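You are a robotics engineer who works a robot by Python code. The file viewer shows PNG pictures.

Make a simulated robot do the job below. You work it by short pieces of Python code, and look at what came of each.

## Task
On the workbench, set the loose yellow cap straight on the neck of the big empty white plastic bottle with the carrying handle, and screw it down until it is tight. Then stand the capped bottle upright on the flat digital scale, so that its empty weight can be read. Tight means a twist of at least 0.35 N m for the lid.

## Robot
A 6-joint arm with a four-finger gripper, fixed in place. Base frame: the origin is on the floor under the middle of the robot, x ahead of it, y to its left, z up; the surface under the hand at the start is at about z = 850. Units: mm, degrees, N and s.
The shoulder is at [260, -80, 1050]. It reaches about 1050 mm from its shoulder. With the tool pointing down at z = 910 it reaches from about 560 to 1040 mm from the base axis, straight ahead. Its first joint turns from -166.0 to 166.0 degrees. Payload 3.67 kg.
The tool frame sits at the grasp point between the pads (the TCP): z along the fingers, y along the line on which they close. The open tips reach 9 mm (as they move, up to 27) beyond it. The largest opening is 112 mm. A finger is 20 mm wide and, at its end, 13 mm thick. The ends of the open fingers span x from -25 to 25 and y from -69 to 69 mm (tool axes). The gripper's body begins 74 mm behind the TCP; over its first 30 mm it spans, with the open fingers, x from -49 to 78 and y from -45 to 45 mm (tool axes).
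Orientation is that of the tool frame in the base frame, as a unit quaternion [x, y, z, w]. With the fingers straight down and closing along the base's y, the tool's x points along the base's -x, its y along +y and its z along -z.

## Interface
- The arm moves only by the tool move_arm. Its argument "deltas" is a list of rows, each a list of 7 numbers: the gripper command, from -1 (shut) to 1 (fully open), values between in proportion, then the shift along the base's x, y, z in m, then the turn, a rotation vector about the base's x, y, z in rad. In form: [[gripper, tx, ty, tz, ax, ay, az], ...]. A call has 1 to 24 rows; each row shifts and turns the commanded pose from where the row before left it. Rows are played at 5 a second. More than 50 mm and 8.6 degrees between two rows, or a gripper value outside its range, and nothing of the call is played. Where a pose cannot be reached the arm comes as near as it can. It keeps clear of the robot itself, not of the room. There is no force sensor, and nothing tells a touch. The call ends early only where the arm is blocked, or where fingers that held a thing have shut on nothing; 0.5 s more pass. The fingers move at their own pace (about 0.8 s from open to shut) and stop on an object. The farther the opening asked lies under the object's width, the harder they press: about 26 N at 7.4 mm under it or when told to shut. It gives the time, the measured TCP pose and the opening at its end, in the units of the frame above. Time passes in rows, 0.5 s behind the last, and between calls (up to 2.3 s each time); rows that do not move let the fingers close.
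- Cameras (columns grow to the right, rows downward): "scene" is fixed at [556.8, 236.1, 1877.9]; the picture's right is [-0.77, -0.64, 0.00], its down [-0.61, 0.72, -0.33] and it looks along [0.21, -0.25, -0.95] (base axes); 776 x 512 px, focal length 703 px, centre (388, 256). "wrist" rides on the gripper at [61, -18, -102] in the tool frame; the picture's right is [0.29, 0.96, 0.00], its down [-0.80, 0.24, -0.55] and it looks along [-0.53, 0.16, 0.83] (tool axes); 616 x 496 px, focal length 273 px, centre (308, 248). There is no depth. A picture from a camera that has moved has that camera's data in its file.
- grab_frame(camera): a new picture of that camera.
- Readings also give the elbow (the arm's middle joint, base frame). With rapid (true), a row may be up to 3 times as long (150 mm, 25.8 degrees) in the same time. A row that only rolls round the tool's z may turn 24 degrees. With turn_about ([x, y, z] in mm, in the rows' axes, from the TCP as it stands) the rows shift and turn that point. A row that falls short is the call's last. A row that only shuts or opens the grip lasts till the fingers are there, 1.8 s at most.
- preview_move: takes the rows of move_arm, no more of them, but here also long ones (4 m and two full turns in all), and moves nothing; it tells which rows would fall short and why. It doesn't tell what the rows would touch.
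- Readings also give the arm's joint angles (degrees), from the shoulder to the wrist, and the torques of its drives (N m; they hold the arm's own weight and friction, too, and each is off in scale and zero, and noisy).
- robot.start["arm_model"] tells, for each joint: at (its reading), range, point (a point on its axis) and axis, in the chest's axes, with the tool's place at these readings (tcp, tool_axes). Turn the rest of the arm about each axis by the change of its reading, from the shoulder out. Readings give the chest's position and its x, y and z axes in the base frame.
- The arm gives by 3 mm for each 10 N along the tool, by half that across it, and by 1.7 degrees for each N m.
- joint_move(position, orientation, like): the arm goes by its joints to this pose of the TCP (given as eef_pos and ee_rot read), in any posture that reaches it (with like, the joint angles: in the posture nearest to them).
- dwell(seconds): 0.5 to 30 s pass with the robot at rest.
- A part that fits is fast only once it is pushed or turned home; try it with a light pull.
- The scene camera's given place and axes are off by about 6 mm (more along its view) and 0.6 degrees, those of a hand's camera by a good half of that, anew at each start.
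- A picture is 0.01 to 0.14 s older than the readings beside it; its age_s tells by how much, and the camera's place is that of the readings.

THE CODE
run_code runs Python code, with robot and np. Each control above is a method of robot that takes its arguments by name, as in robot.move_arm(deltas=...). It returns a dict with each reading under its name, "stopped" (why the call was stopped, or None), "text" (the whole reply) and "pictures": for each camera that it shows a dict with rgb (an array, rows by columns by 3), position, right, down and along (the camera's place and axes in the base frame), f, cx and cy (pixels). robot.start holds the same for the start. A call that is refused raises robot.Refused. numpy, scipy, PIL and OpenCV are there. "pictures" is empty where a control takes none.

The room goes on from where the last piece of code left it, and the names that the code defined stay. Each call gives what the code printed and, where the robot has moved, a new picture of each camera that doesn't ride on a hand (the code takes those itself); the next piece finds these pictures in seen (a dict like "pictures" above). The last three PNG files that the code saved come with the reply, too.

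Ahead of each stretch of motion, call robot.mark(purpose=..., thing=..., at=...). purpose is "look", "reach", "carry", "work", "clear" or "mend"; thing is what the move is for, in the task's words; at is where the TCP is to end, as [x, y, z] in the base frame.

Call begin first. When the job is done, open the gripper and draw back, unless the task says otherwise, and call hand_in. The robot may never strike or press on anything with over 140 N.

Request:
begin()

```text
The code runs in /workdir/runs/start0.
t: 0.0
eef_pos: [533.0, -135.0, 1316.8]
ee_rot: [0.0, 1.0, 0.0, 0.0]
opening: 112.1
joint angles: [-3.1, -18.8, 0.0, 101.2, 0.0, 97.5, 3.1]
joint torques: [-0.18, -3.03, 0.25, -17.01, -1.44, 0.06, 0.03]
elbow: [158.3, -83.2, 1467.1]
chest position: [261.5, -2.1, 1048.4]
chest axes: [[1.0, 0.0, -0.0011], [0.0, 1.0, 0.0005], [0.0011, -0.0005, 1.0]]
at 0 s; pictures: scene
```

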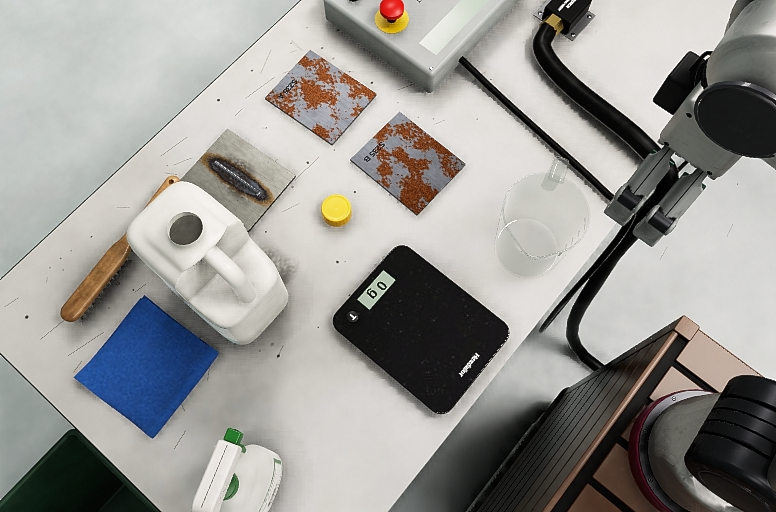

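```python
from PIL import Image
import cv2, json
s=robot.start
for k,v in s.items():
    if k!='pictures': print(k, v)
print(s['pictures'].keys())
sc=robot.grab_frame(camera='scene'); wr=robot.grab_frame(camera='wrist')
print(sc.keys()); 
S0=sc['pictures']['scene']; W0=wr['pictures']['wrist']
for P in (S0,W0): print({k:v for k,v in P.items() if k!='rgb'})
Image.fromarray(S0['rgb']).resize((1552,1024),Image.LANCZOS).save('s0.png')
Image.fromarray(W0['rgb']).resize((1232,992),Image.LANCZOS).save('w0.png')
Image.fromarray(S0['rgb']).crop((110,160,370,360)).resize((1300,1000),Image.LANCZOS).save('s0c.png')
```

```text
stopped None
text t: 0.0
eef_pos: [533.0, -135.0, 1316.8]
ee_rot: [0.0, 1.0, 0.0, 0.0]
opening: 112.1
joint angles: [-3.1, -18.8, 0.0, 101.2, 0.0, 97.5, 3.1]
joint torques: [-0.18, -3.03, 0.25, -17.01, -1.44, 0.06, 0.03]
elbow: [158.3, -83.2, 1467.1]
chest position: [261.5, -2.1, 1048.4]
chest axes: [[1.0, 0.0, -0.0011], [0.0, 1.0, 0.0005], [0.0011, -0.0005, 1.0]]
t 0.0
eef_pos [533.0, -135.0, 1316.8]
ee_rot [0.0, 1.0, 0.0, 0.0]
opening 112.1
joint angles [-3.1, -18.8, 0.0, 101.2, 0.0, 97.5, 3.1]
joint torques [-0.18, -3.03, 0.25, -17.01, -1.44, 0.06, 0.03]
elbow [158.3, -83.2, 1467.1]
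chest position [261.5, -2.1, 1048.4]
chest axes [[1.0, 0.0, -0.0011], [0.0, 1.0, 0.0005], [0.0011, -0.0005, 1.0]]
arm_model {'at': [-3.1, -18.81, 0.0, 101.17, -0.03, 97.53, 3.08], 'range': [[-164.0, 164.0], [-84.0, 118.0], [0.0, 0.0], [2.0, 147.0], [-164.0, 164.0], [-115.0, 115.0], [-172.0, 172.0]], 'point': [[-1.0, -79.6, -148.9], [-1.2, -79.5, 1.1], [-42.3, -81.7, 121.5], [-100.3, -84.7, 415.3], [13.4, -78.5, 471.1], [270.1, -133.6, 505.4], [270.3, -133.7, 435.4]], 'axis': [[0.0011, -0.0005, -1.0], [-0.0541, 0.9985, -0.0005], [0.0, 0.0, 0.0], [-0.0541, 0.9985, -0.0005], [0.9895, 0.0537, 0.134], [-0.0541, 0.9985, -0.0011], [0.003, -0.0009, -1.0]], 'slides': [False, False, False, False, False, False, False], 'tcp': [270.8, -133.9, 268.9], 'tool_axes': [[-1.0, -0.0003, -0.003], [-0.0003, 1.0, -0.0009], [0.003, -0.0009, -1.0]]}
dict_keys(['scene', 'wrist'])
dict_keys(['stopped', 'text', 'taken', 'pictures'])
{'position': array([ 556.8,  236.1, 1877.9]), 'right': array([-0.7665, -0.6423,  0.    ]), 'down': array([-0.6074,  0.7248, -0.3252]), 'along': array([ 0.2089, -0.2493, -0.9456]), 'f': 703.4, 'cx': 388.0, 'cy': 256.0, 'age_s': 0.096}
{'position': array([ 473.3, -153.4, 1419. ]), 'right': array([-2.880e-01,  9.576e-01,  6.000e-04]), 'down': array([0.7962, 0.2392, 0.5557]), 'along': array([ 0.5319,  0.1605, -0.8314]), 'f': 273.1, 'cx': 308.0, 'cy': 248.0, 'age_s': 0.106}
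at 0 s; pictures: s0.png, w0.png, s0c.png
```

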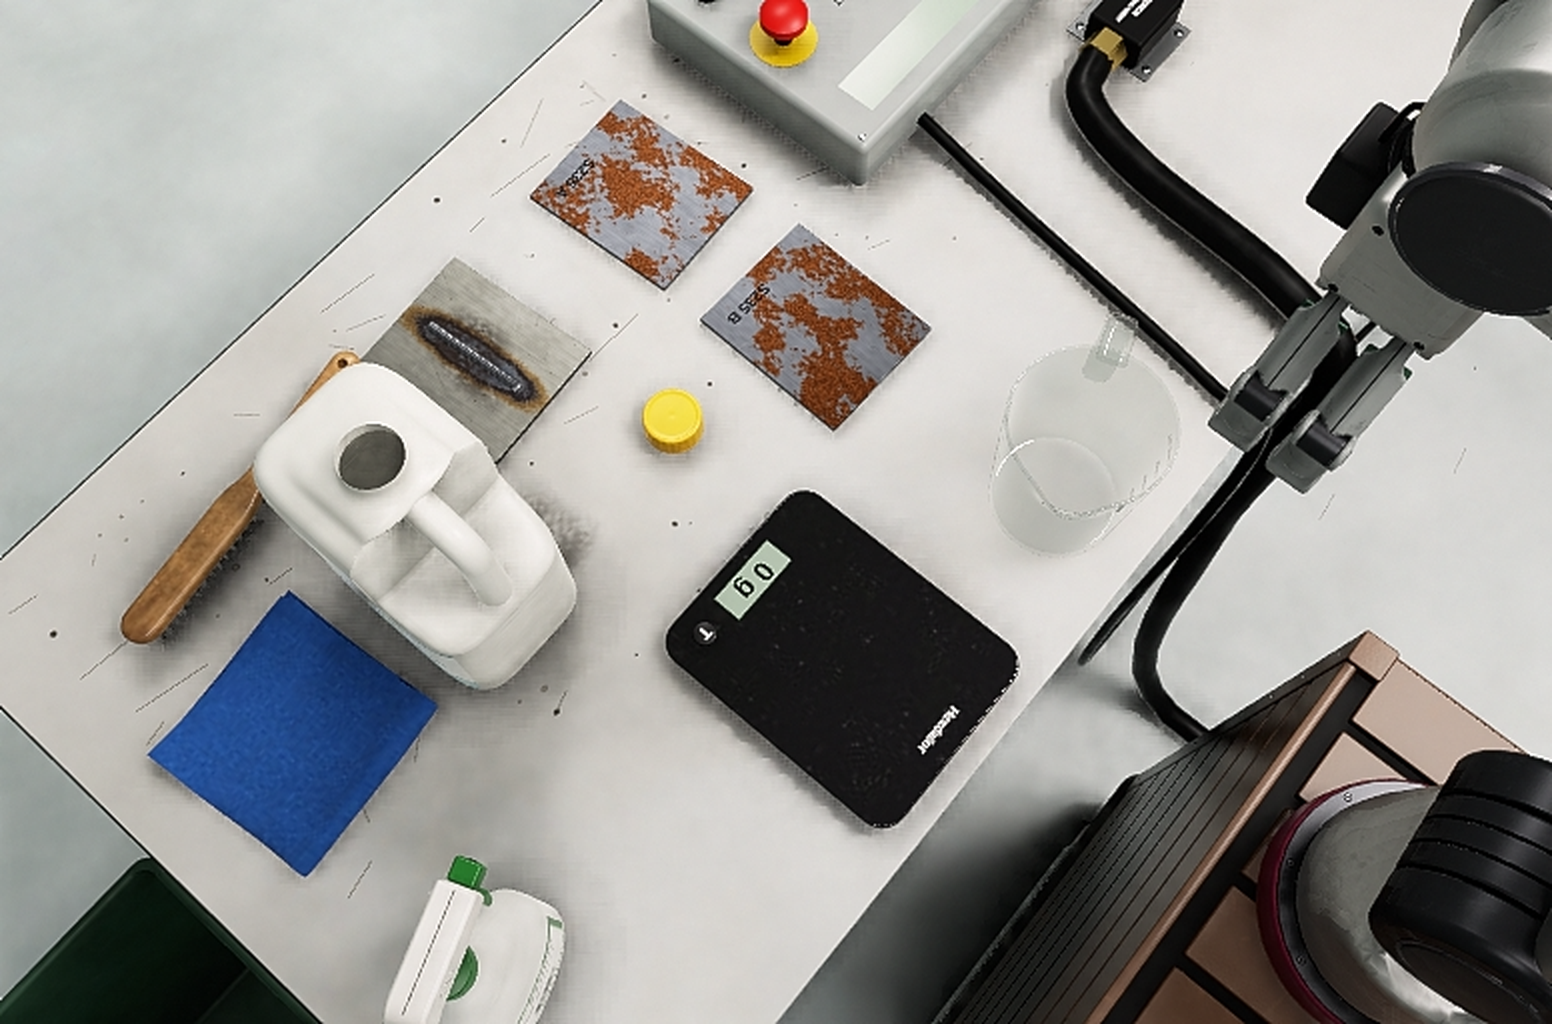

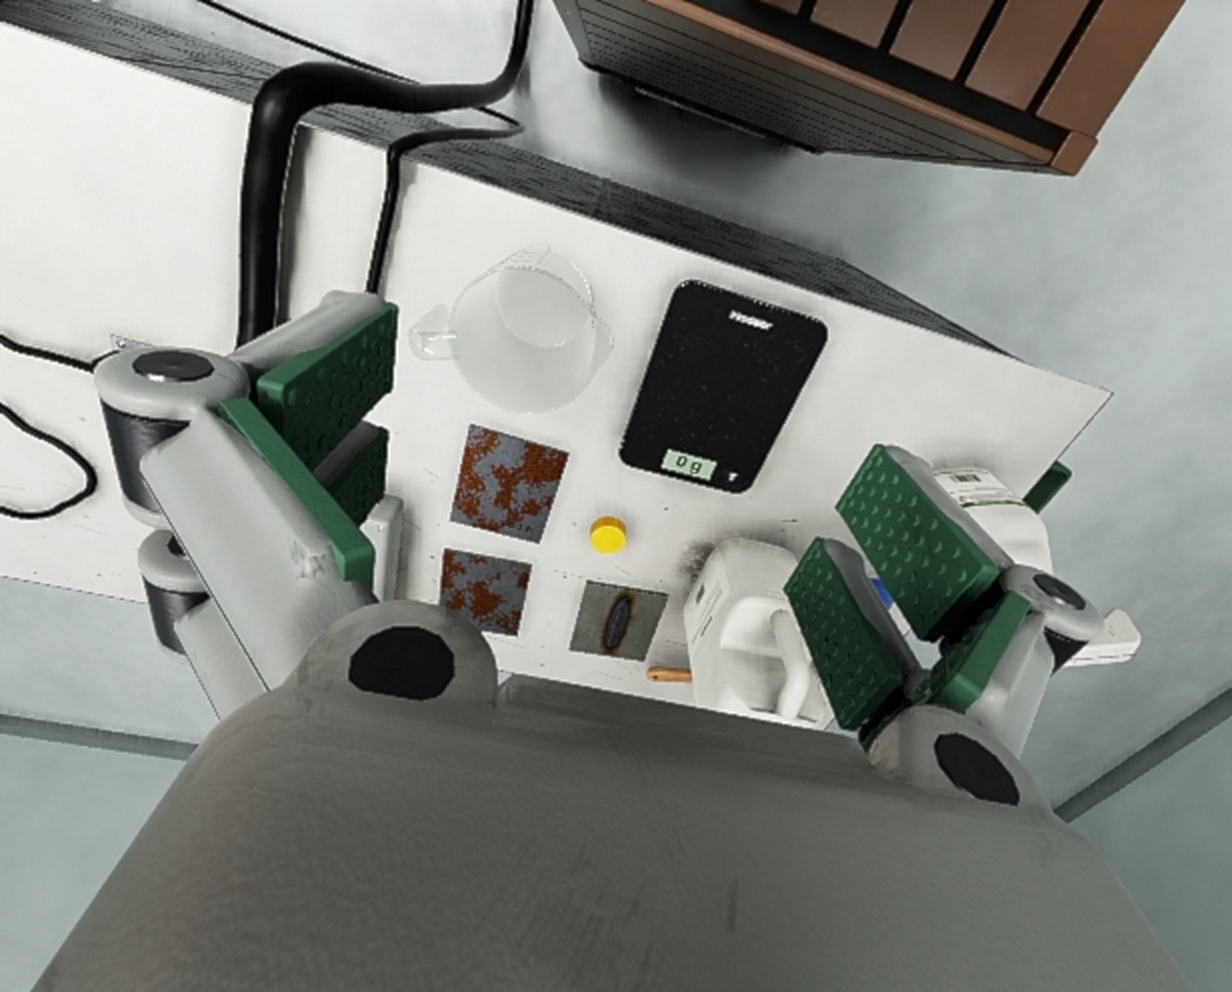

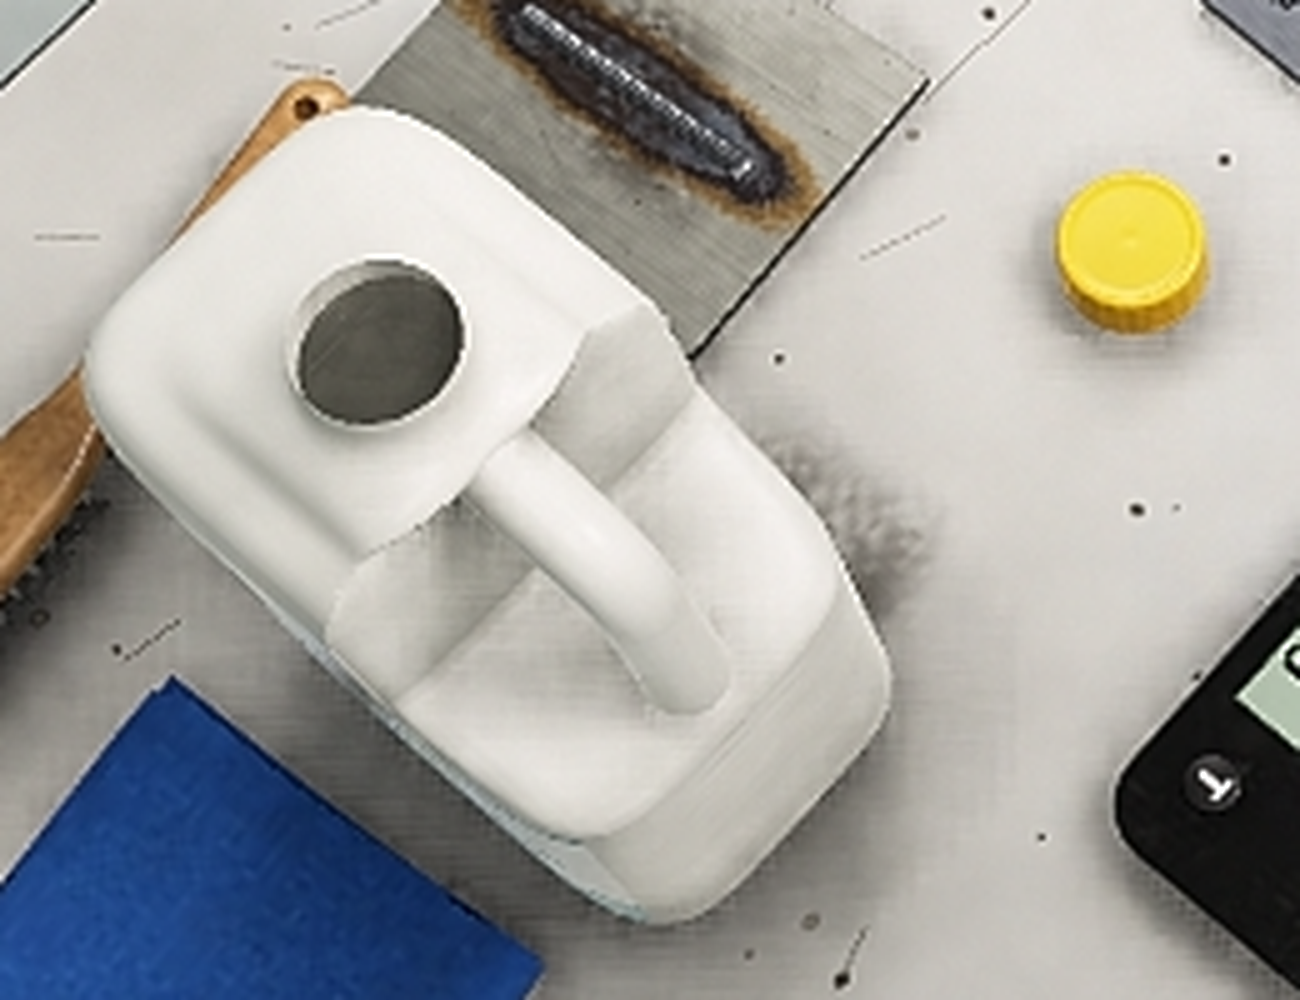

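```python
from scipy.spatial.transform import Rotation as R
def ray(P,u,v):
    d=P['along']+P['right']*(u-P['cx'])/P['f']+P['down']*(v-P['cy'])/P['f']
    return np.array(P['position'],float), d/np.linalg.norm(d)
def atz(P,u,v,z):
    o,d=ray(P,u,v); return o+d*(z-o[2])/d[2]
def proj(P,X):
    d=np.array(X,float)-P['position']; z=d@P['along']
    return np.stack([P['cx']+P['f']*(d@P['right'])/z, P['cy']+P['f']*(d@P['down'])/z],-1)
def tri(*obs):
    A=np.zeros((3,3));b=np.zeros(3);rs=[]
    for P,u,v in obs:
        o,d=ray(P,u,v);M=np.eye(3)-np.outer(d,d);A+=M;b+=M@o;rs.append((o,M))
    X=np.linalg.solve(A,b)
    return X.round(1),[round(float(np.linalg.norm(M@(X-o))),1) for o,M in rs]
def crop(P,box,k,name):
    im=Image.fromarray(P['rgb']).crop(box); im.resize((im.width*k,im.height*k),Image.BICUBIC).save(name)
pairs={'cap top':((672,416),(608,537)),'B1':((930,327),(470,424)),'B2':((835,430),(569,452)),'B3':((701,321),(541,543)),'B4':((800,224),(450,520)),
'A1':((752,188),(444,548)),'A2':((666,289),(532,563)),'A3':((530,196),(517,635)),'W1':((591,352),(585,580)),'W2':((455,258),(570,650)),'T':((706,634),(732,476)),'hole':((343,363),(657,675))}
for k,(a,b) in pairs.items():
    print(k,tri((S0,a[0]/2,a[1]/2),(W0,b[0]/2,b[1]/2)))
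for z in (1080,1100,1120,1140,1160):
    print(z,atz(S0,185.3,228.7,z).round(1), np.linalg.norm(atz(S0,167,228.7,z)-atz(S0,204,228.7,z)))
for p in [(800,480),(1028,660),(880,838),(657,645)]:
    print('scale',atz(S0,p[0]/2,p[1]/2,868).round())
for p in [(577,605),(490,690),(430,660)]:
    print('base',atz(S0,p[0]/2,p[1]/2,850).round())
crop(W0,(270,230,450,380),7,'a.png')
crop(S0,(310,185,362,237),18,'b.png')
crop(S0,(155,200,215,260),16,'c.png')
```

```text
cap top (array([892.6, -38.7, 864.9]), [1.2, 1.2])
B1 (array([ 788.2, -233.2,  855. ]), [0.9, 0.9])
B2 (array([ 791. , -115.6,  854.2]), [0.2, 0.2])
B3 (array([ 932.4, -118.2,  857.5]), [0.6, 0.6])
B4 (array([ 927.5, -237. ,  859.3]), [0.5, 0.5])
A1 (array([ 982.3, -240.2,  852.5]), [1.0, 1.0])
A2 (array([ 974.3, -122.7,  853. ]), [1.4, 1.4])
A3 (array([1118.7, -114.9,  853.8]), [1.0, 1.0])
W1 (array([985.9, -44.1, 848.7]), [0.1, 0.1])
W2 (array([1123.3,  -31.6,  858.2]), [1.1, 1.1])
T (array([758.3,  76. , 869.1]), [0.2, 0.2])
hole (array([1106.7,   99. ,  888.9]), [3.2, 3.2])
1080 [ 944.5  157.1 1080. ] 44.98748568744572
1100 [ 934.8  159.1 1100. ] 43.85983847131718
1120 [ 925.1  161.1 1120. ] 42.73219125518867
1140 [ 915.4  163.1 1140. ] 41.60454403906033
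1160 [ 905.6  165.  1160. ] 40.47689682293171
scale [782. -62. 868.]
scale [565. -61. 868.]
scale [568. 109. 868.]
scale [781. 105. 868.]
base [851. 119. 850.]
base [857. 208. 850.]
base [907. 220. 850.]
at 0 s; pictures: a.png, b.png, c.png
```

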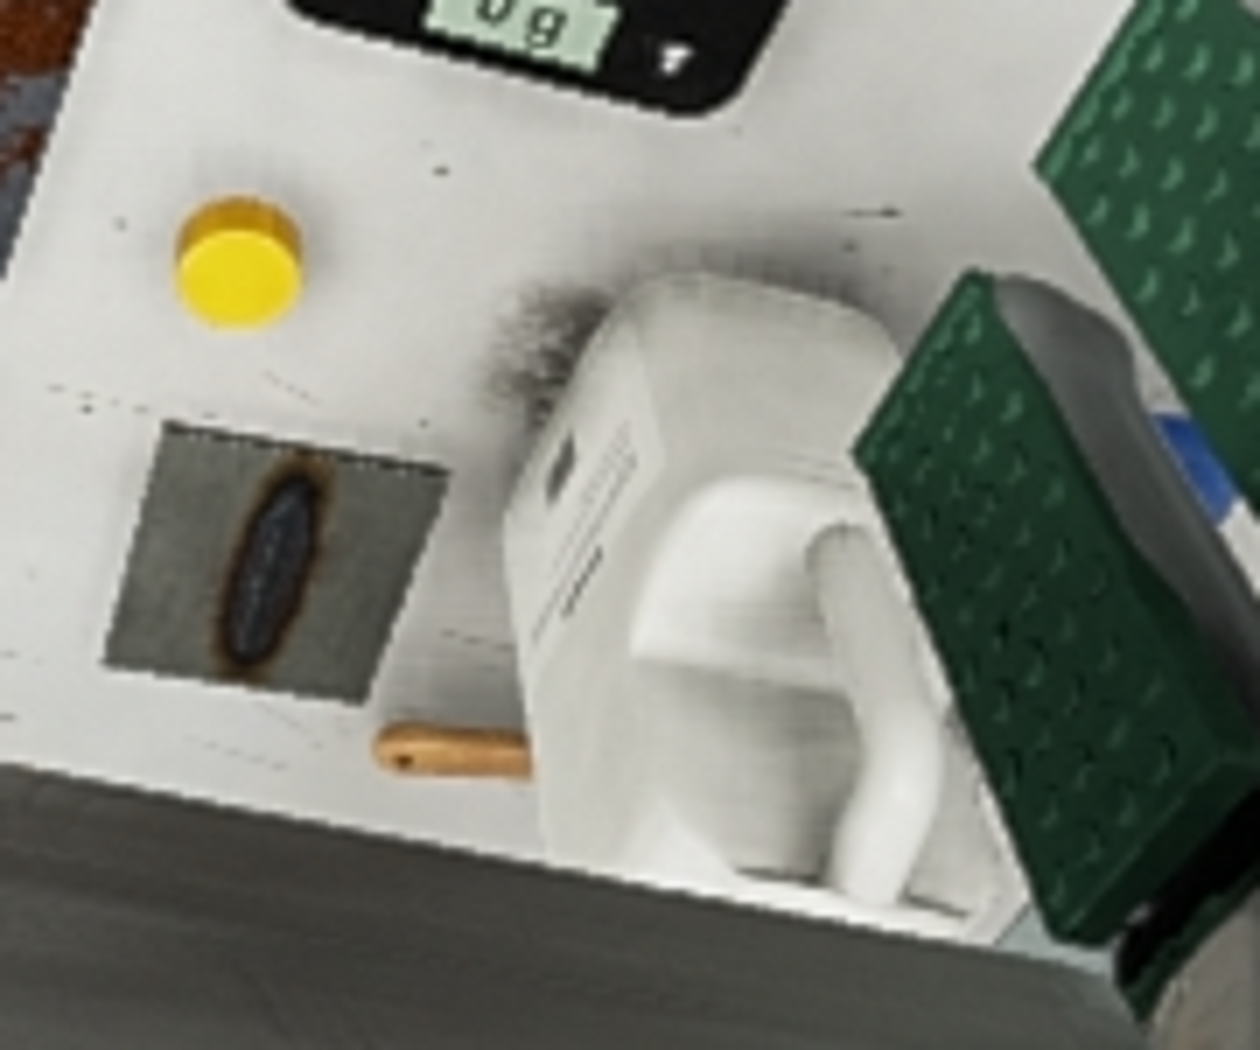

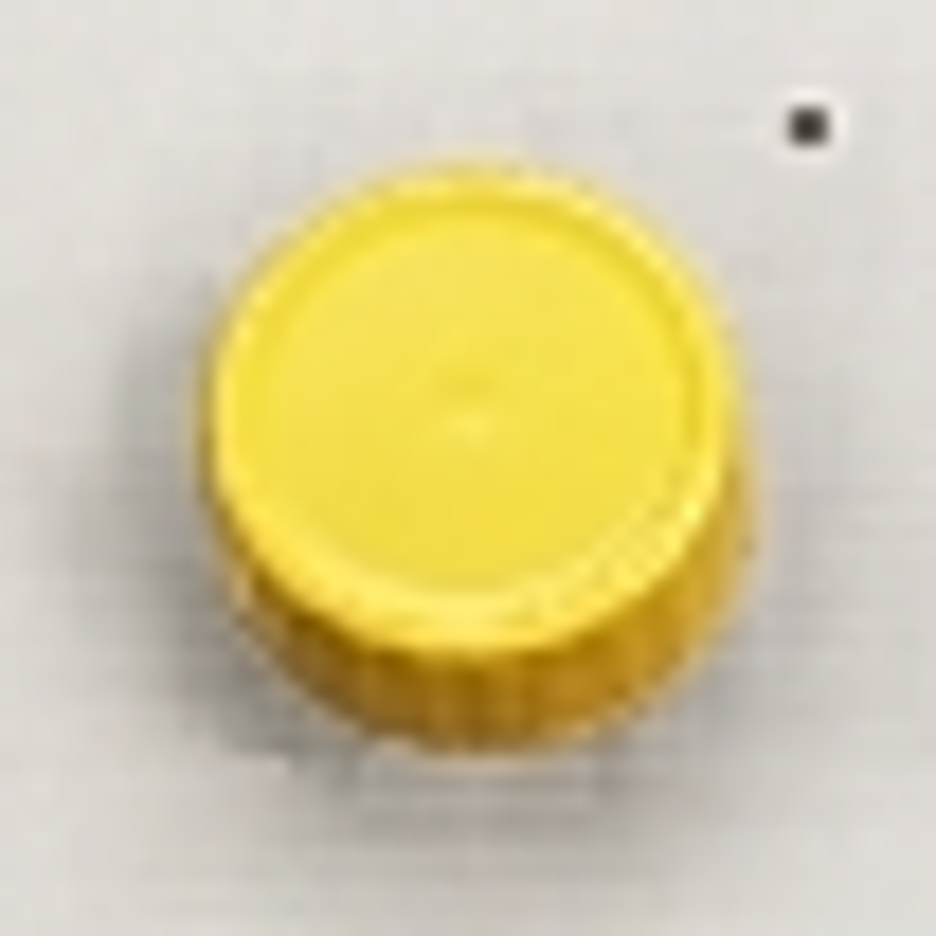

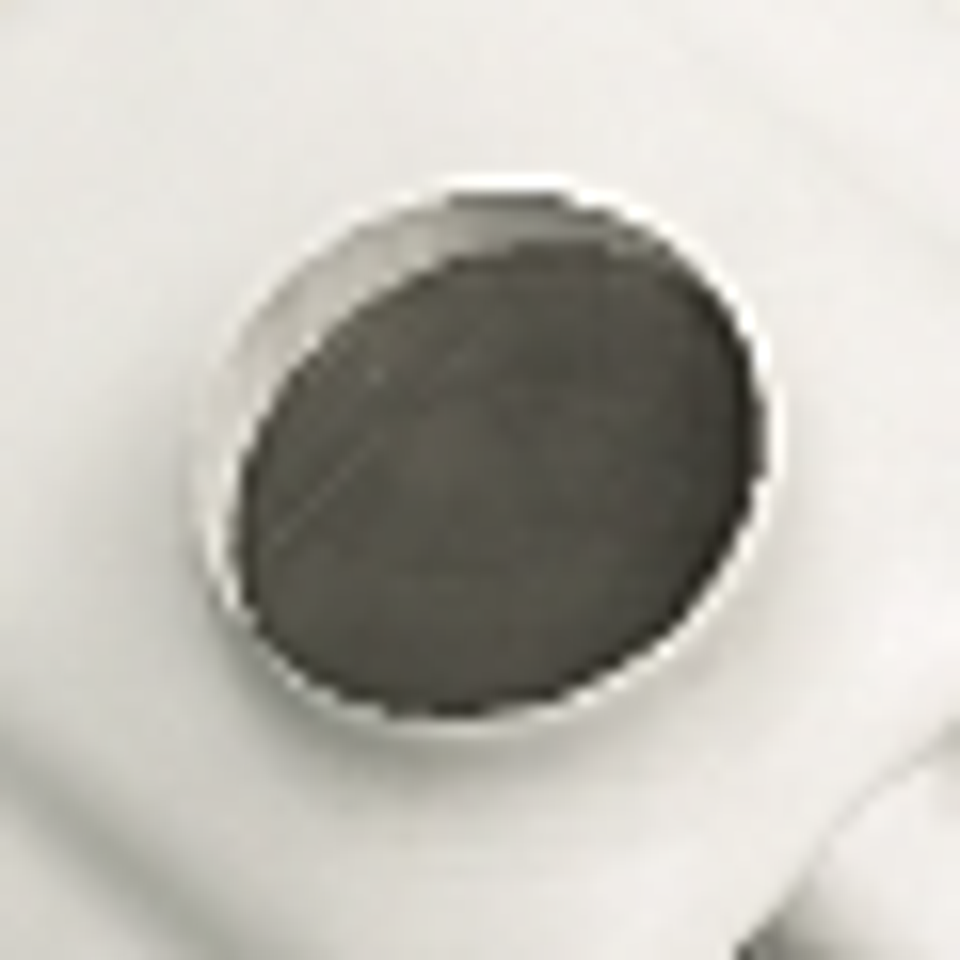

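```python
R0=R.from_quat([0,1,0,0])
cmd={'p':np.array([533.,-135.,1316.8]),'yaw':0.0,'g':1.0}
def gw(w): return 2*w/112-1
def yaw_of(r):
    M=(R.from_quat(r['ee_rot'])*R0.inv()).as_matrix()
    return np.degrees(np.arctan2(M[1,0],M[0,0])), np.degrees(M[:2,2]).round(2)
def show(r):
    print('t',r['t'],'pos',r['eef_pos'],'yaw/tilt',yaw_of(r),'open',r['opening'],'stop',r['stopped']);print('  q',r['joint angles'],'tau',r['joint torques'])
LOG=[]
def rows_for(pts):
    rows=[];p=cmd['p'].copy();y=cmd['yaw']
    for (q,yy,g) in pts:
        q=np.array(q,float); rows.append([float(g),*((q-p)/1000).tolist(),0,0,float(np.radians(yy-y))]);p=q;y=yy
    return rows
def play(pts):
    r=robot.move_arm(deltas=rows_for(pts))
    cmd['p']=np.array(pts[-1][0],float);cmd['yaw']=pts[-1][1];cmd['g']=pts[-1][2]
    LOG.append((dict(cmd),{k:v for k,v in r.items() if k!='pictures'}));show(r);return r
def bez(C,s):
    C=[np.array(c,float) for c in C]
    while len(C)>1: C=[a*(1-s)+b*s for a,b in zip(C[:-1],C[1:])]
    return C[0]
def wrist(r):
    P=robot.grab_frame(camera='wrist')['pictures']['wrist'];P['eef']=np.array(r['eef_pos']);P['rot']=np.array(r['ee_rot']);P['open']=r['opening'];return P
def scene(): return robot.grab_frame(camera='scene')['pictures']['scene']
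def save(P,name,k=2): 
    im=Image.fromarray(P['rgb']);im.resize((im.width*k,im.height*k),Image.BICUBIC).save(name)
W0['eef']=np.array(s['eef_pos']);W0['rot']=np.array(s['ee_rot']);W0['open']=112.1
C=[cmd['p'],(720,-85,1290),(892,-39,1150),(892,-39,950)]
N=18
path=[(bez(C,i/N),120*i/N,gw(112) if i<=9 else gw(112-(i-9)/9*42)) for i in range(1,N+1)]
print(robot.preview_move(deltas=rows_for(path))['text'])
robot.mark(purpose='reach',thing='loose yellow cap',at=[892,-39,950])
r=play(path[:10]);W1=wrist(r)
r=play(path[10:]);W2=wrist(r)
save(W1,'a.png');save(W2,'b.png')
```

```text
every row is in reach
t 3.5 pos [805.6, -61.3, 1177.0] yaw/tilt (np.float64(66.58565162631952), array([-0.03, -0.16])) open 107.2 stop None
  q [-9.3, 17.0, 0.0, 83.2, 0.0, 79.7, -57.5] tau [-0.32, -15.86, 0.17, -17.4, -1.4, 0.02, 0.05]
t 5.7 pos [890.0, -39.5, 948.8] yaw/tilt (np.float64(120.15497651583614), array([ 0.1 , -0.06])) open 69.7 stop None
  q [-10.0, 37.5, 0.0, 85.9, 0.1, 56.5, -110.3] tau [-0.94, -21.53, -0.16, -15.59, -1.08, 0.0, 0.07]
at 6 s; pictures: scene, a.png, b.png
```

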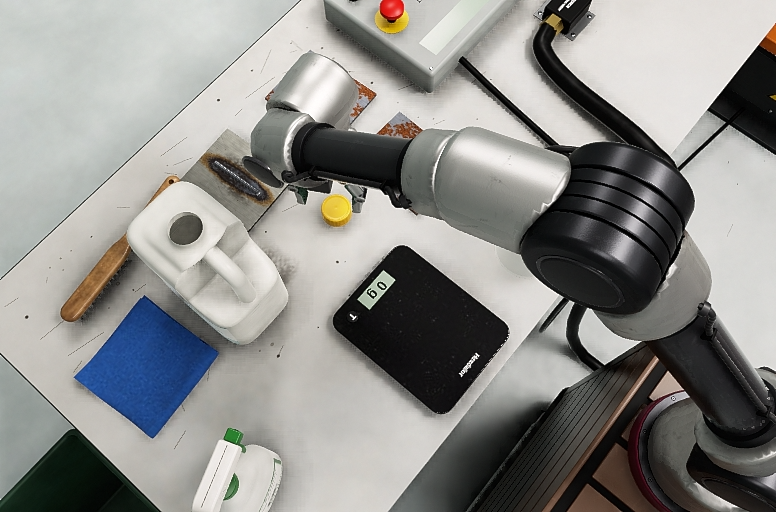

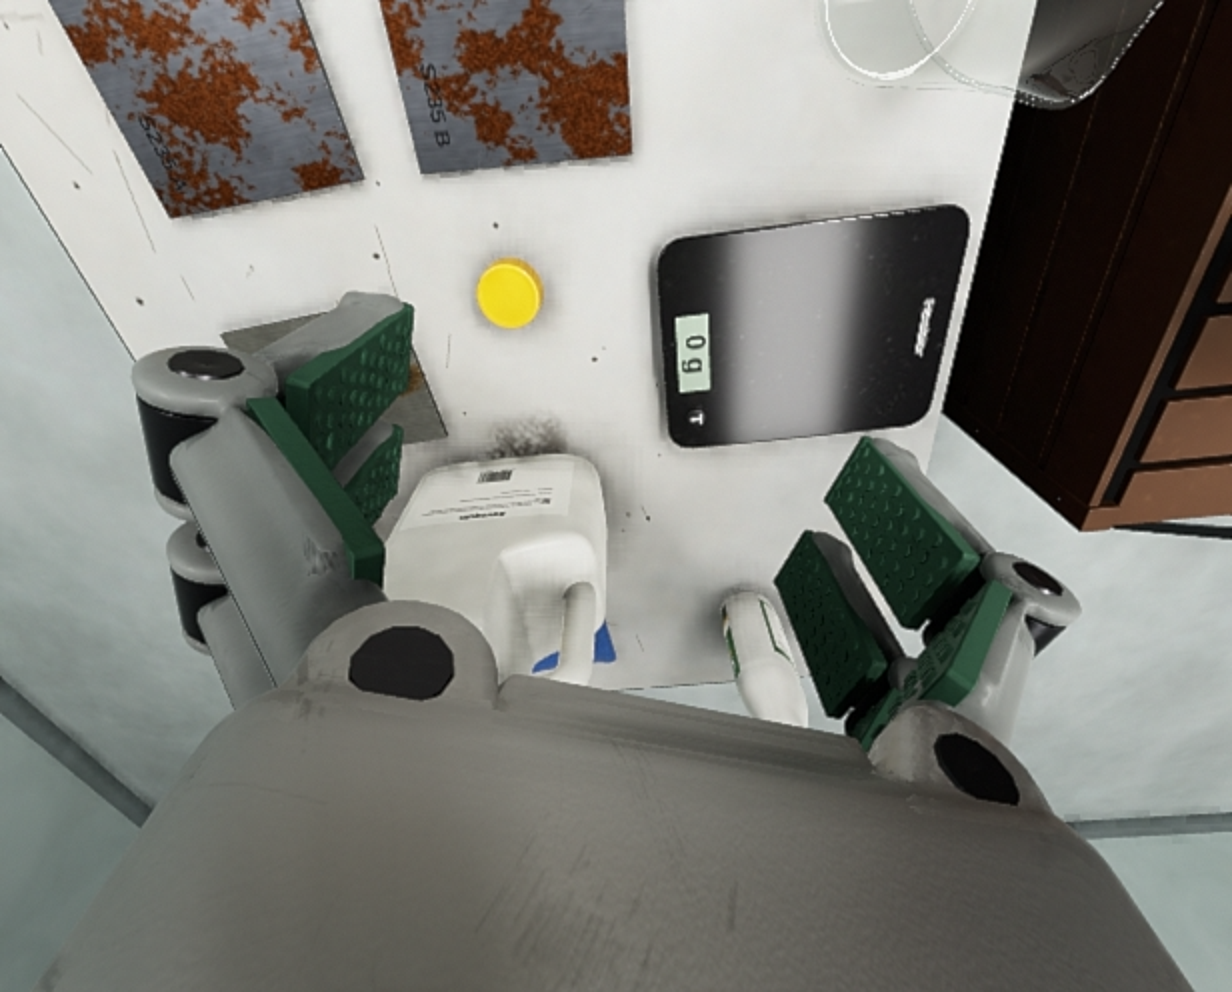

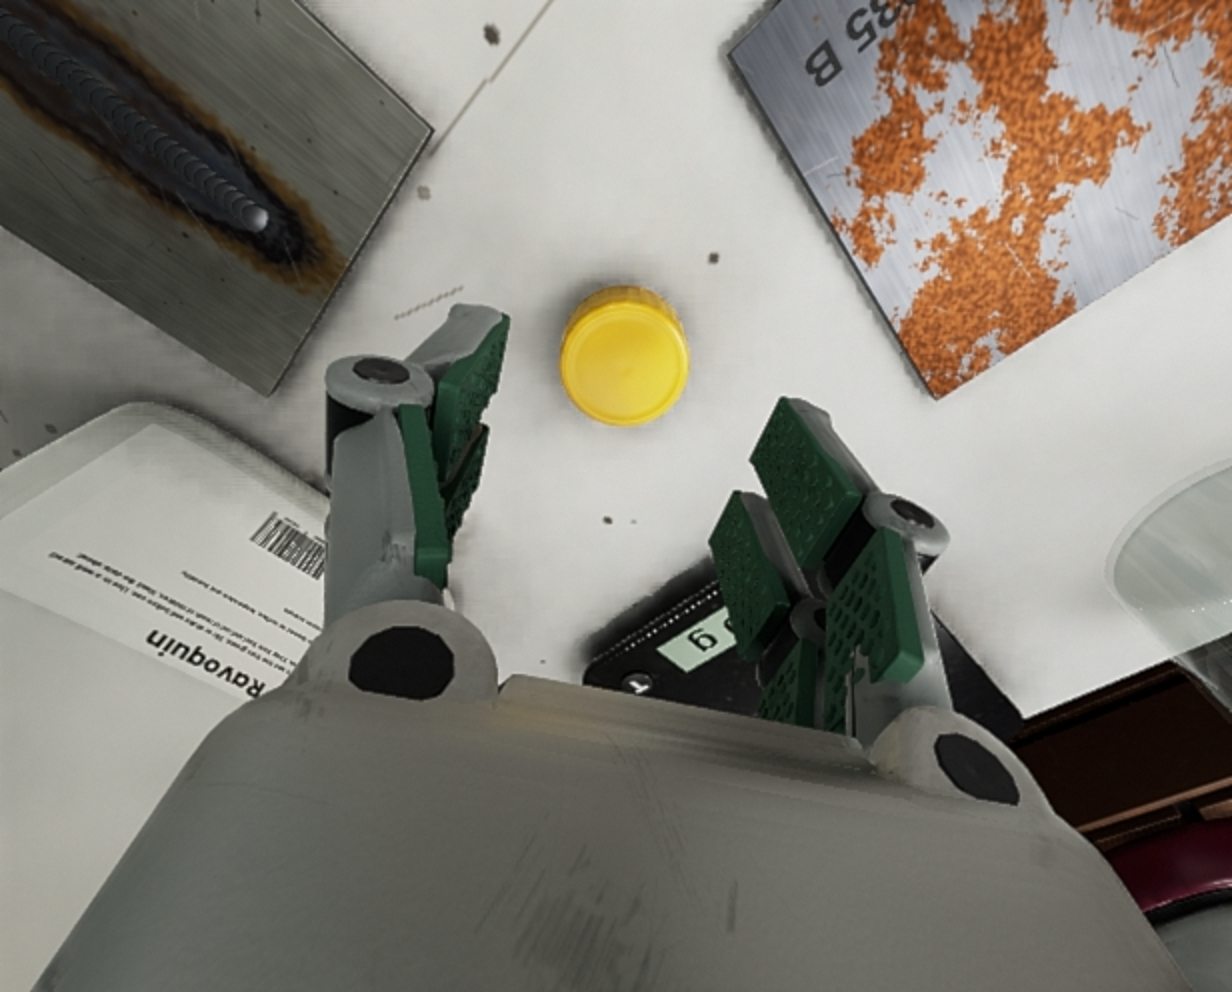

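```python
from scipy.optimize import least_squares
from scipy import ndimage as ndi
S1=seen['scene']
def dot(P,u,v,rad=3):
    g=P['rgb'].astype(float).mean(2)
    for _ in range(2):
        i,j=int(v),int(u);w=g[i-rad:i+rad+1,j-rad:j+rad+1]
        bg=np.median(np.r_[w[0],w[-1],w[:,0],w[:,-1]]);d=bg-w;d=np.clip(d-0.25*d.max(),0,None)
        c=ndi.center_of_mass(d);u,v=j-rad+c[1]+.5,i-rad+c[0]+.5
    return u,v
PIC={'S0':S0,'W0':W0,'W1':W1,'W2':W2}
dots={'d1':{'S0':(710,384),'W1':(496,225),'W2':(713,258),'W0':(574.2,523.8)},
'd2':{'S0':(675,524),'W1':(595,359),'W2':(607,520),'W0':(666,508.6)},
'd3':{'S0':(615,325),'W1':(376,256),'W2':(491,34),'W0':(564.8,576.6)},
'd4':{'S0':(437,200),'W1':(140,301)},'d5':{'S0':(503,141),'W1':(77,185)},
'd6':{'S0':(557,712),'W1':(648,518),'W0':(794.2,520.6)},
'd7':{'S0':(636,654),'W1':(660,454),'W2':(542,661)},'d8':{'S0':(584,374),'W2':(424,192)}}
OBS={}
for k,o in dots.items():
    OBS[k]={n:dot(PIC[n],u/2,v/2,7 if (n=='W2' and k in('d1','d3','d8')) else (4 if n=='W2' else 3 if n!='W0' else 2)) for n,(u,v) in o.items()}
man={'B3':{'S0':(701,321),'W1':(421,174),'W2':(728,52),'W0':(541,543)},'B2':{'S0':(835,429),'W1':(632,154),'W2':(937,398),'W0':(569,452)},
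'T':{'S0':(706,634),'W1':(697,418),'W2':(639,686),'W0':(732,476)},'A2':{'S0':(666,288),'W1':(363,180),'W0':(532,563)},'A3':{'S0':(530,196),'W1':(171,218),'W0':(517,635)},
'W1':{'S0':(591,351),'W2':(432,130),'W0':(585,580)},'W2':{'S0':(455,258),'W1':(221,332),'W0':(570,650)},'B1':{'S0':(930,327),'W0':(470,424)},'B4':{'S0':(800,224),'W0':(450,520)},
'L1':{'S0':(767,540),'W1':(676,316),'W0':(661,471)},'L2':{'S0':(791,560),'W1':(708,313),'W0':(668,449)},'L3':{'S0':(738,620),'W1':(711,390),'W0':(717,461),'W2':(689,671)},'L4':{'S0':(714,599),'W1':(681,393),'W0':(710,482),'W2':(657,649)}}
for k,o in man.items(): OBS[k]={n:(u/2,v/2) for n,(u,v) in o.items()}
def corr(P,x,dx=None):
    Q=dict(P)
    if 'eef' in P:
        Rt=R.from_quat(P['rot']);dp=Rt.apply(x[6:9]);dr=R.from_rotvec(Rt.apply(np.radians(x[9:12])))
    else: dp=x[:3];dr=R.from_rotvec(np.radians(x[3:6]))
    if dx is not None: dp=dp+dx[:3];dr=R.from_rotvec(np.radians(dx[3:]))*dr
    Q['position']=P['position']+dp
    for a in('right','down','along'):Q[a]=dr.apply(P[a])
    return Q
def BA():
    keys=list(OBS);wn=[n for n in PIC if n[0]=='W']
    X0=np.array([tri(*[(PIC[n],*uv) for n,uv in OBS[k].items()])[0] for k in keys])
    def res(x):
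        X=x[13+6*len(wn):].reshape(-1,3);D=x[13:13+6*len(wn)].reshape(-1,6)
        Q={n:corr(P,x,D[wn.index(n)] if n in wn else None) for n,P in PIC.items()}
        e=[x[:3]/5,x[3:6]/.45,x[6:9]/2.5,x[9:12]/.25,(D/[.3,.3,.3,.05,.05,.05]).ravel(),[(x[12]-850)/4]]
        for k,p in zip(keys,X):
            for n,uv in OBS[k].items(): e.append((proj(Q[n],p)-uv)/(0.3 if k[0]=='d' else 0.6))
            if k[0]=='d': e.append([(p[2]-x[12])/.2])
        return np.concatenate(e)
    o=least_squares(res,np.r_[np.zeros(12),850,np.zeros(6*len(wn)),X0.ravel()],loss='soft_l1')
    sd=np.sqrt(np.diag(np.linalg.inv(o.jac.T@o.jac)))
    print('x',o.x[:13].round(2),'\nsd',sd[:13].round(2),'rms',np.sqrt(np.mean(o.fun**2)))
    X=o.x[13+6*len(wn):].reshape(-1,3);D=o.x[13:13+6*len(wn)].reshape(-1,6)
    print(D.round(2))
    for k,p in zip(keys,X): print(k,p.round(1),{n:(proj(corr(PIC[n],o.x,D[wn.index(n)] if n in wn else None),p)-uv).round(1).tolist() for n,uv in OBS[k].items()})
    return o.x[:13]
XC=BA()
crop(W2,(265,130,360,225),11,'a.png');crop(W2,(190,130,460,370),5,'b.png')
```

```text
x [-1.0740e+01 -1.0500e+00  5.3000e-01 -3.0000e-02 -2.5000e-01  4.3000e-01
  5.3900e+00 -2.7300e+00 -1.1200e+00  8.0000e-02  3.0000e-02 -6.0000e-02
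  8.4543e+02] 
sd [4.64 3.89 3.82 0.22 0.26 0.21 1.45 1.39 2.5  0.14 0.14 0.21 2.78] rms 0.698466313164959
[[-0.13  0.01 -0.01 -0.01  0.03  0.04]
 [ 0.2   0.1  -0.16  0.02 -0.02 -0.  ]
 [-0.04 -0.1   0.2  -0.    0.02 -0.04]]
d1 [892.2 -84.7 845.4] {'S0': [-0.2, -0.0], 'W1': [-0.2, 0.2], 'W2': [0.2, 0.0], 'W0': [0.0, -0.1]}
d2 [834.4  21.9 845.4] {'S0': [0.0, -0.0], 'W1': [-0.1, -0.1], 'W2': [-0.0, 0.1], 'W0': [0.1, -0.2]}
d3 [984.9 -74.3 845.4] {'S0': [-0.1, -0.2], 'W1': [0.0, 0.2], 'W2': [0.1, -0.0], 'W0': [0.2, 0.1]}
d4 [1179.3  -63.3  845.4] {'S0': [-0.1, -0.0], 'W1': [0.1, -0.1]}
d5 [1176.9 -141.9  845.4] {'S0': [0.0, -0.2], 'W1': [0.1, 0.0]}
d6 [803.3 188.2 845.4] {'S0': [-0.0, -0.1], 'W1': [-0.1, 0.0], 'W0': [0.3, -0.3]}
d7 [787.2 118.  845.4] {'S0': [-0.1, -0.0], 'W1': [0.0, -0.0], 'W2': [0.0, 0.0]}
d8 [979.3 -25.5 845.5] {'S0': [0.3, 0.8], 'W2': [-0.1, -0.1]}
B3 [ 934.8 -122.   846.9] {'S0': [-0.3, -0.4], 'W1': [0.3, 0.1], 'W2': [-0.0, 0.0], 'W0': [-0.8, -0.2]}
B2 [ 789.8 -118.2  847.7] {'S0': [-0.2, 0.4], 'W1': [-0.0, -0.5], 'W2': [-0.1, 0.1], 'W0': [-0.2, 0.3]}
T [754.   74.9 865.5] {'S0': [0.2, -0.2], 'W1': [0.0, 0.2], 'W2': [-0.1, -0.1], 'W0': [0.2, -0.0]}
A2 [ 974.  -123.7  851.3] {'S0': [-0.3, 0.3], 'W1': [0.2, -0.4], 'W0': [-0.1, 1.4]}
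A3 [1120.8 -116.   847.6] {'S0': [-0.1, 0.1], 'W1': [0.1, -0.2], 'W0': [-0.0, 0.4]}
W1 [982.3 -43.4 849.1] {'S0': [0.3, 0.3], 'W2': [0.0, -0.1], 'W0': [0.9, 0.9]}
W2 [1128.   -33.6  846.9] {'S0': [0.0, -0.1], 'W1': [0.0, 0.4], 'W0': [-0.7, -0.4]}
B1 [ 788.1 -238.   846.3] {'S0': [0.0, 0.4], 'W0': [-0.5, 0.3]}
B4 [ 928.9 -241.   850.9] {'S0': [-0.0, 0.1], 'W0': [-0.1, 0.1]}
L1 [767.5 -10.4 864.4] {'S0': [0.2, -0.3], 'W1': [-0.2, 0.6], 'W0': [-0.0, -2.0]}
L2 [743.2 -10.1 862.7] {'S0': [0.3, 0.0], 'W1': [-0.2, 0.2], 'W0': [-0.0, -0.0]}
L3 [742.1  50.5 862.5] {'S0': [1.1, 0.2], 'W1': [-0.4, -0.9], 'W0': [-0.1, 0.1], 'W2': [-0.6, 0.3]}
L4 [767.3  50.9 863.5] {'S0': [0.1, 0.1], 'W1': [-0.7, -0.3], 'W0': [-0.4, -1.4], 'W2': [-0.3, 0.5]}
at 6 s; pictures: a.png, b.png
```

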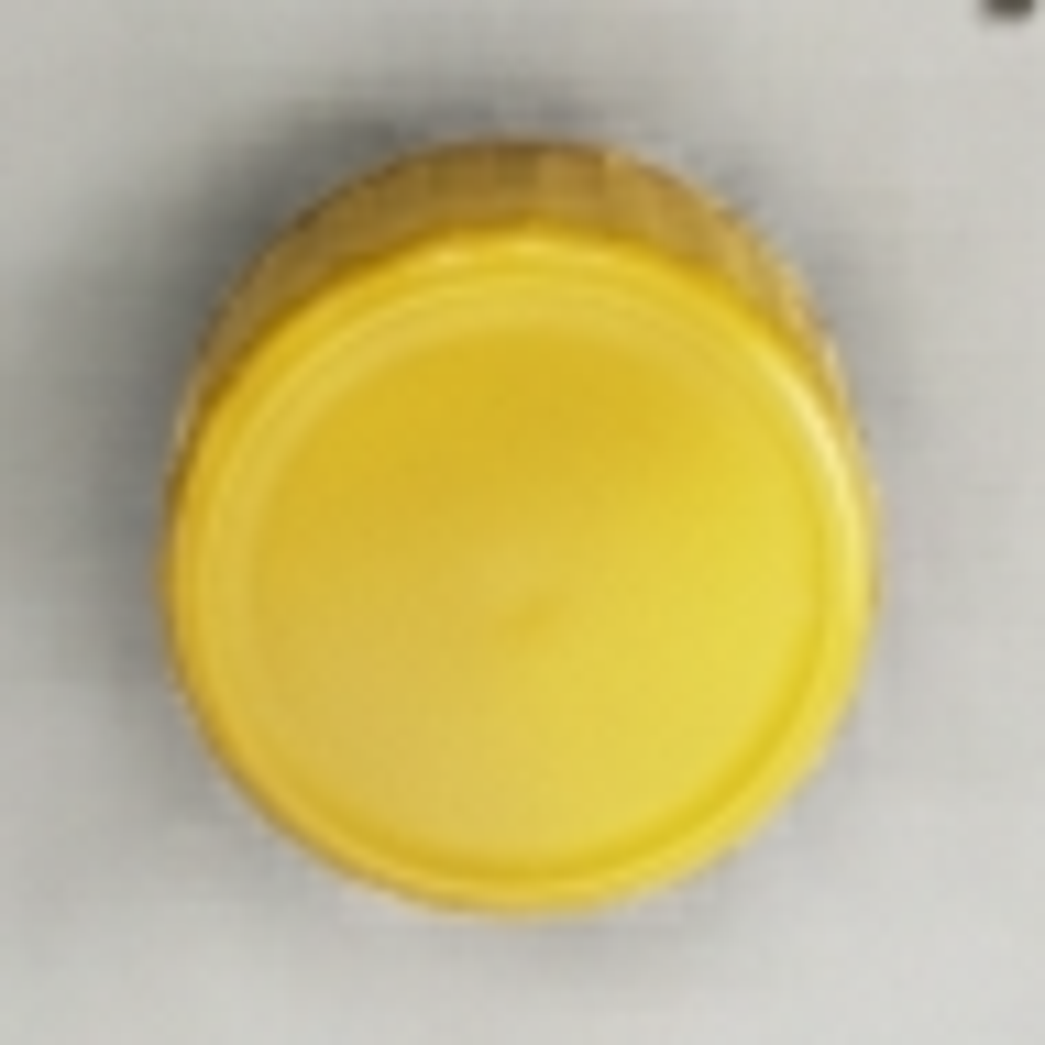

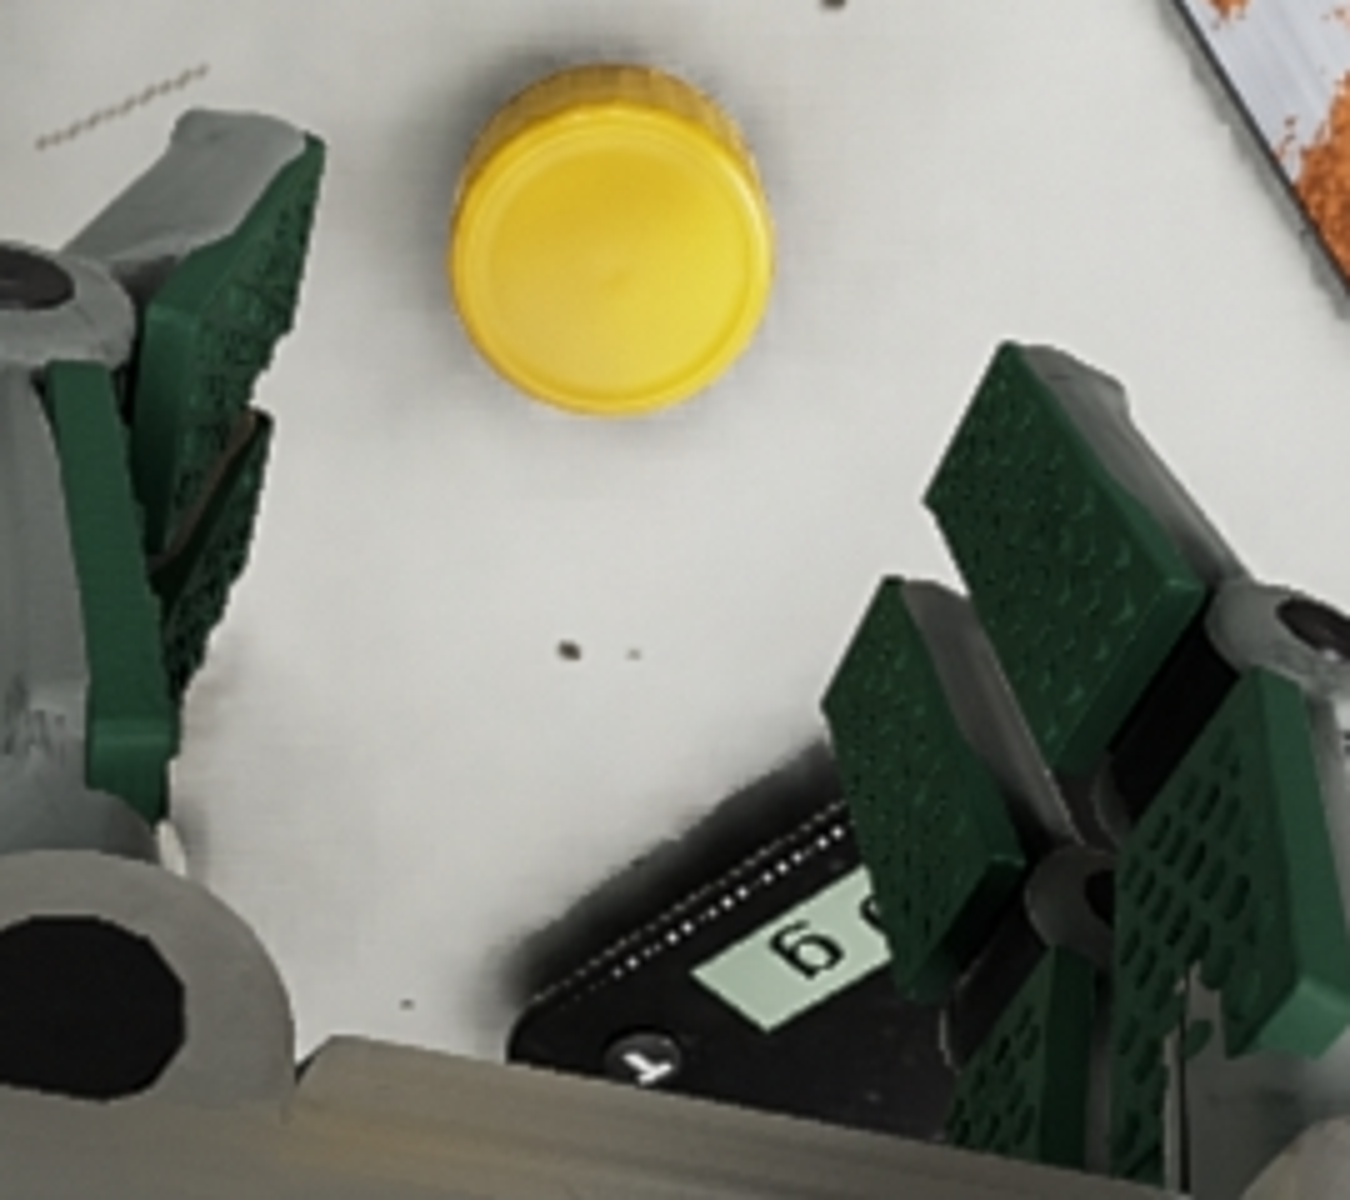

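```python
np.set_printoptions(suppress=True)
def intool(P):
    Rt=R.from_quat(P['rot']).inv();Q=dict(P);Q['position']=Rt.apply(P['position']-P['eef'])
    for a in('right','down','along'):Q[a]=Rt.apply(P[a])
    return Q
for P in (W0,W1,W2):
    Q=intool(P);print(Q['position'].round(2),Q['right'].round(4),Q['along'].round(4),P['rot'])
g=robot.grab_frame(camera='wrist');print(g['text'],g['taken'],g['pictures']['wrist']['position'],W2['position'])
def aty(P,u,v,y):
    o,d=ray(P,u,v); return o+d*(y-o[1])/d[1]
F0=[(878,445,1),(836,506,1),(817,538,1),(783,589,1),(396,304,-1),(393,391,-1),(388,428,-1)]
F2=[(1005,342,1),(923,500,1),(888,577,1),(822,707,1),(325,140,-1),(293,330,-1),(272,415,-1)]
for x in (np.zeros(13),XC):
    print('---')
    for u,v,sg in F0: print(atz(intool(corr(W0,x)),u/2,v/2,9).round(1),end=' ')
    print()
    for u,v,sg in F2: print(atz(intool(corr(W2,x)),190+u/5,130+v/5,23).round(1),end=' ')
    print()
crop(W0,(380,205,520,375),7,'a.png');crop(W0,(100,130,240,300),7,'b.png')
```

```text
[  59.7  -18.4 -102.2] [ 0.288   0.9576 -0.0006] [-0.5319  0.1605  0.8314] [0. 1. 0. 0.]
[  61.07  -18.55 -104.78] [ 0.2916  0.9565 -0.0011] [-0.5282  0.1619  0.8336] [-0.549  0.836  0.001  0.001]
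[  60.35  -19.67 -102.72] [0.2889 0.9574 0.003 ] [-0.5309  0.1577  0.8326] [ 0.867 -0.499 -0.001  0.   ]
taken  [ 937.5  -81.9 1051.4] [ 937.5  -81.9 1051.4]
---
[19.5 56.8  9. ] [ 1.4 56.2  9. ] [-9.  56.5  9. ] [-27.8  56.2   9. ] [ 19.9 -51.9   9. ] [  0.9 -51.2   9. ] [ -8.6 -51.6   9. ] 
[20.2 34.8 23. ] [ 1.4 34.6 23. ] [-8.7 35.  23. ] [-27.7  34.9  23. ] [ 20.1 -33.   23. ] [  1.1 -32.6  23. ] [ -8.7 -33.1  23. ] 
---
[24.6 54.7  9. ] [ 6.4 54.   9. ] [-4.1 54.4  9. ] [-23.  54.   9.] [ 24.9 -55.1   9. ] [  5.7 -54.3   9. ] [ -3.8 -54.8   9. ] 
[25.4 32.4 23. ] [ 6.4 32.1 23. ] [-3.7 32.5 23. ] [-22.9  32.5  23. ] [ 25.2 -36.   23. ] [  6.  -35.6  23. ] [ -3.9 -36.   23. ]
at 6 s; pictures: a.png, b.png
```

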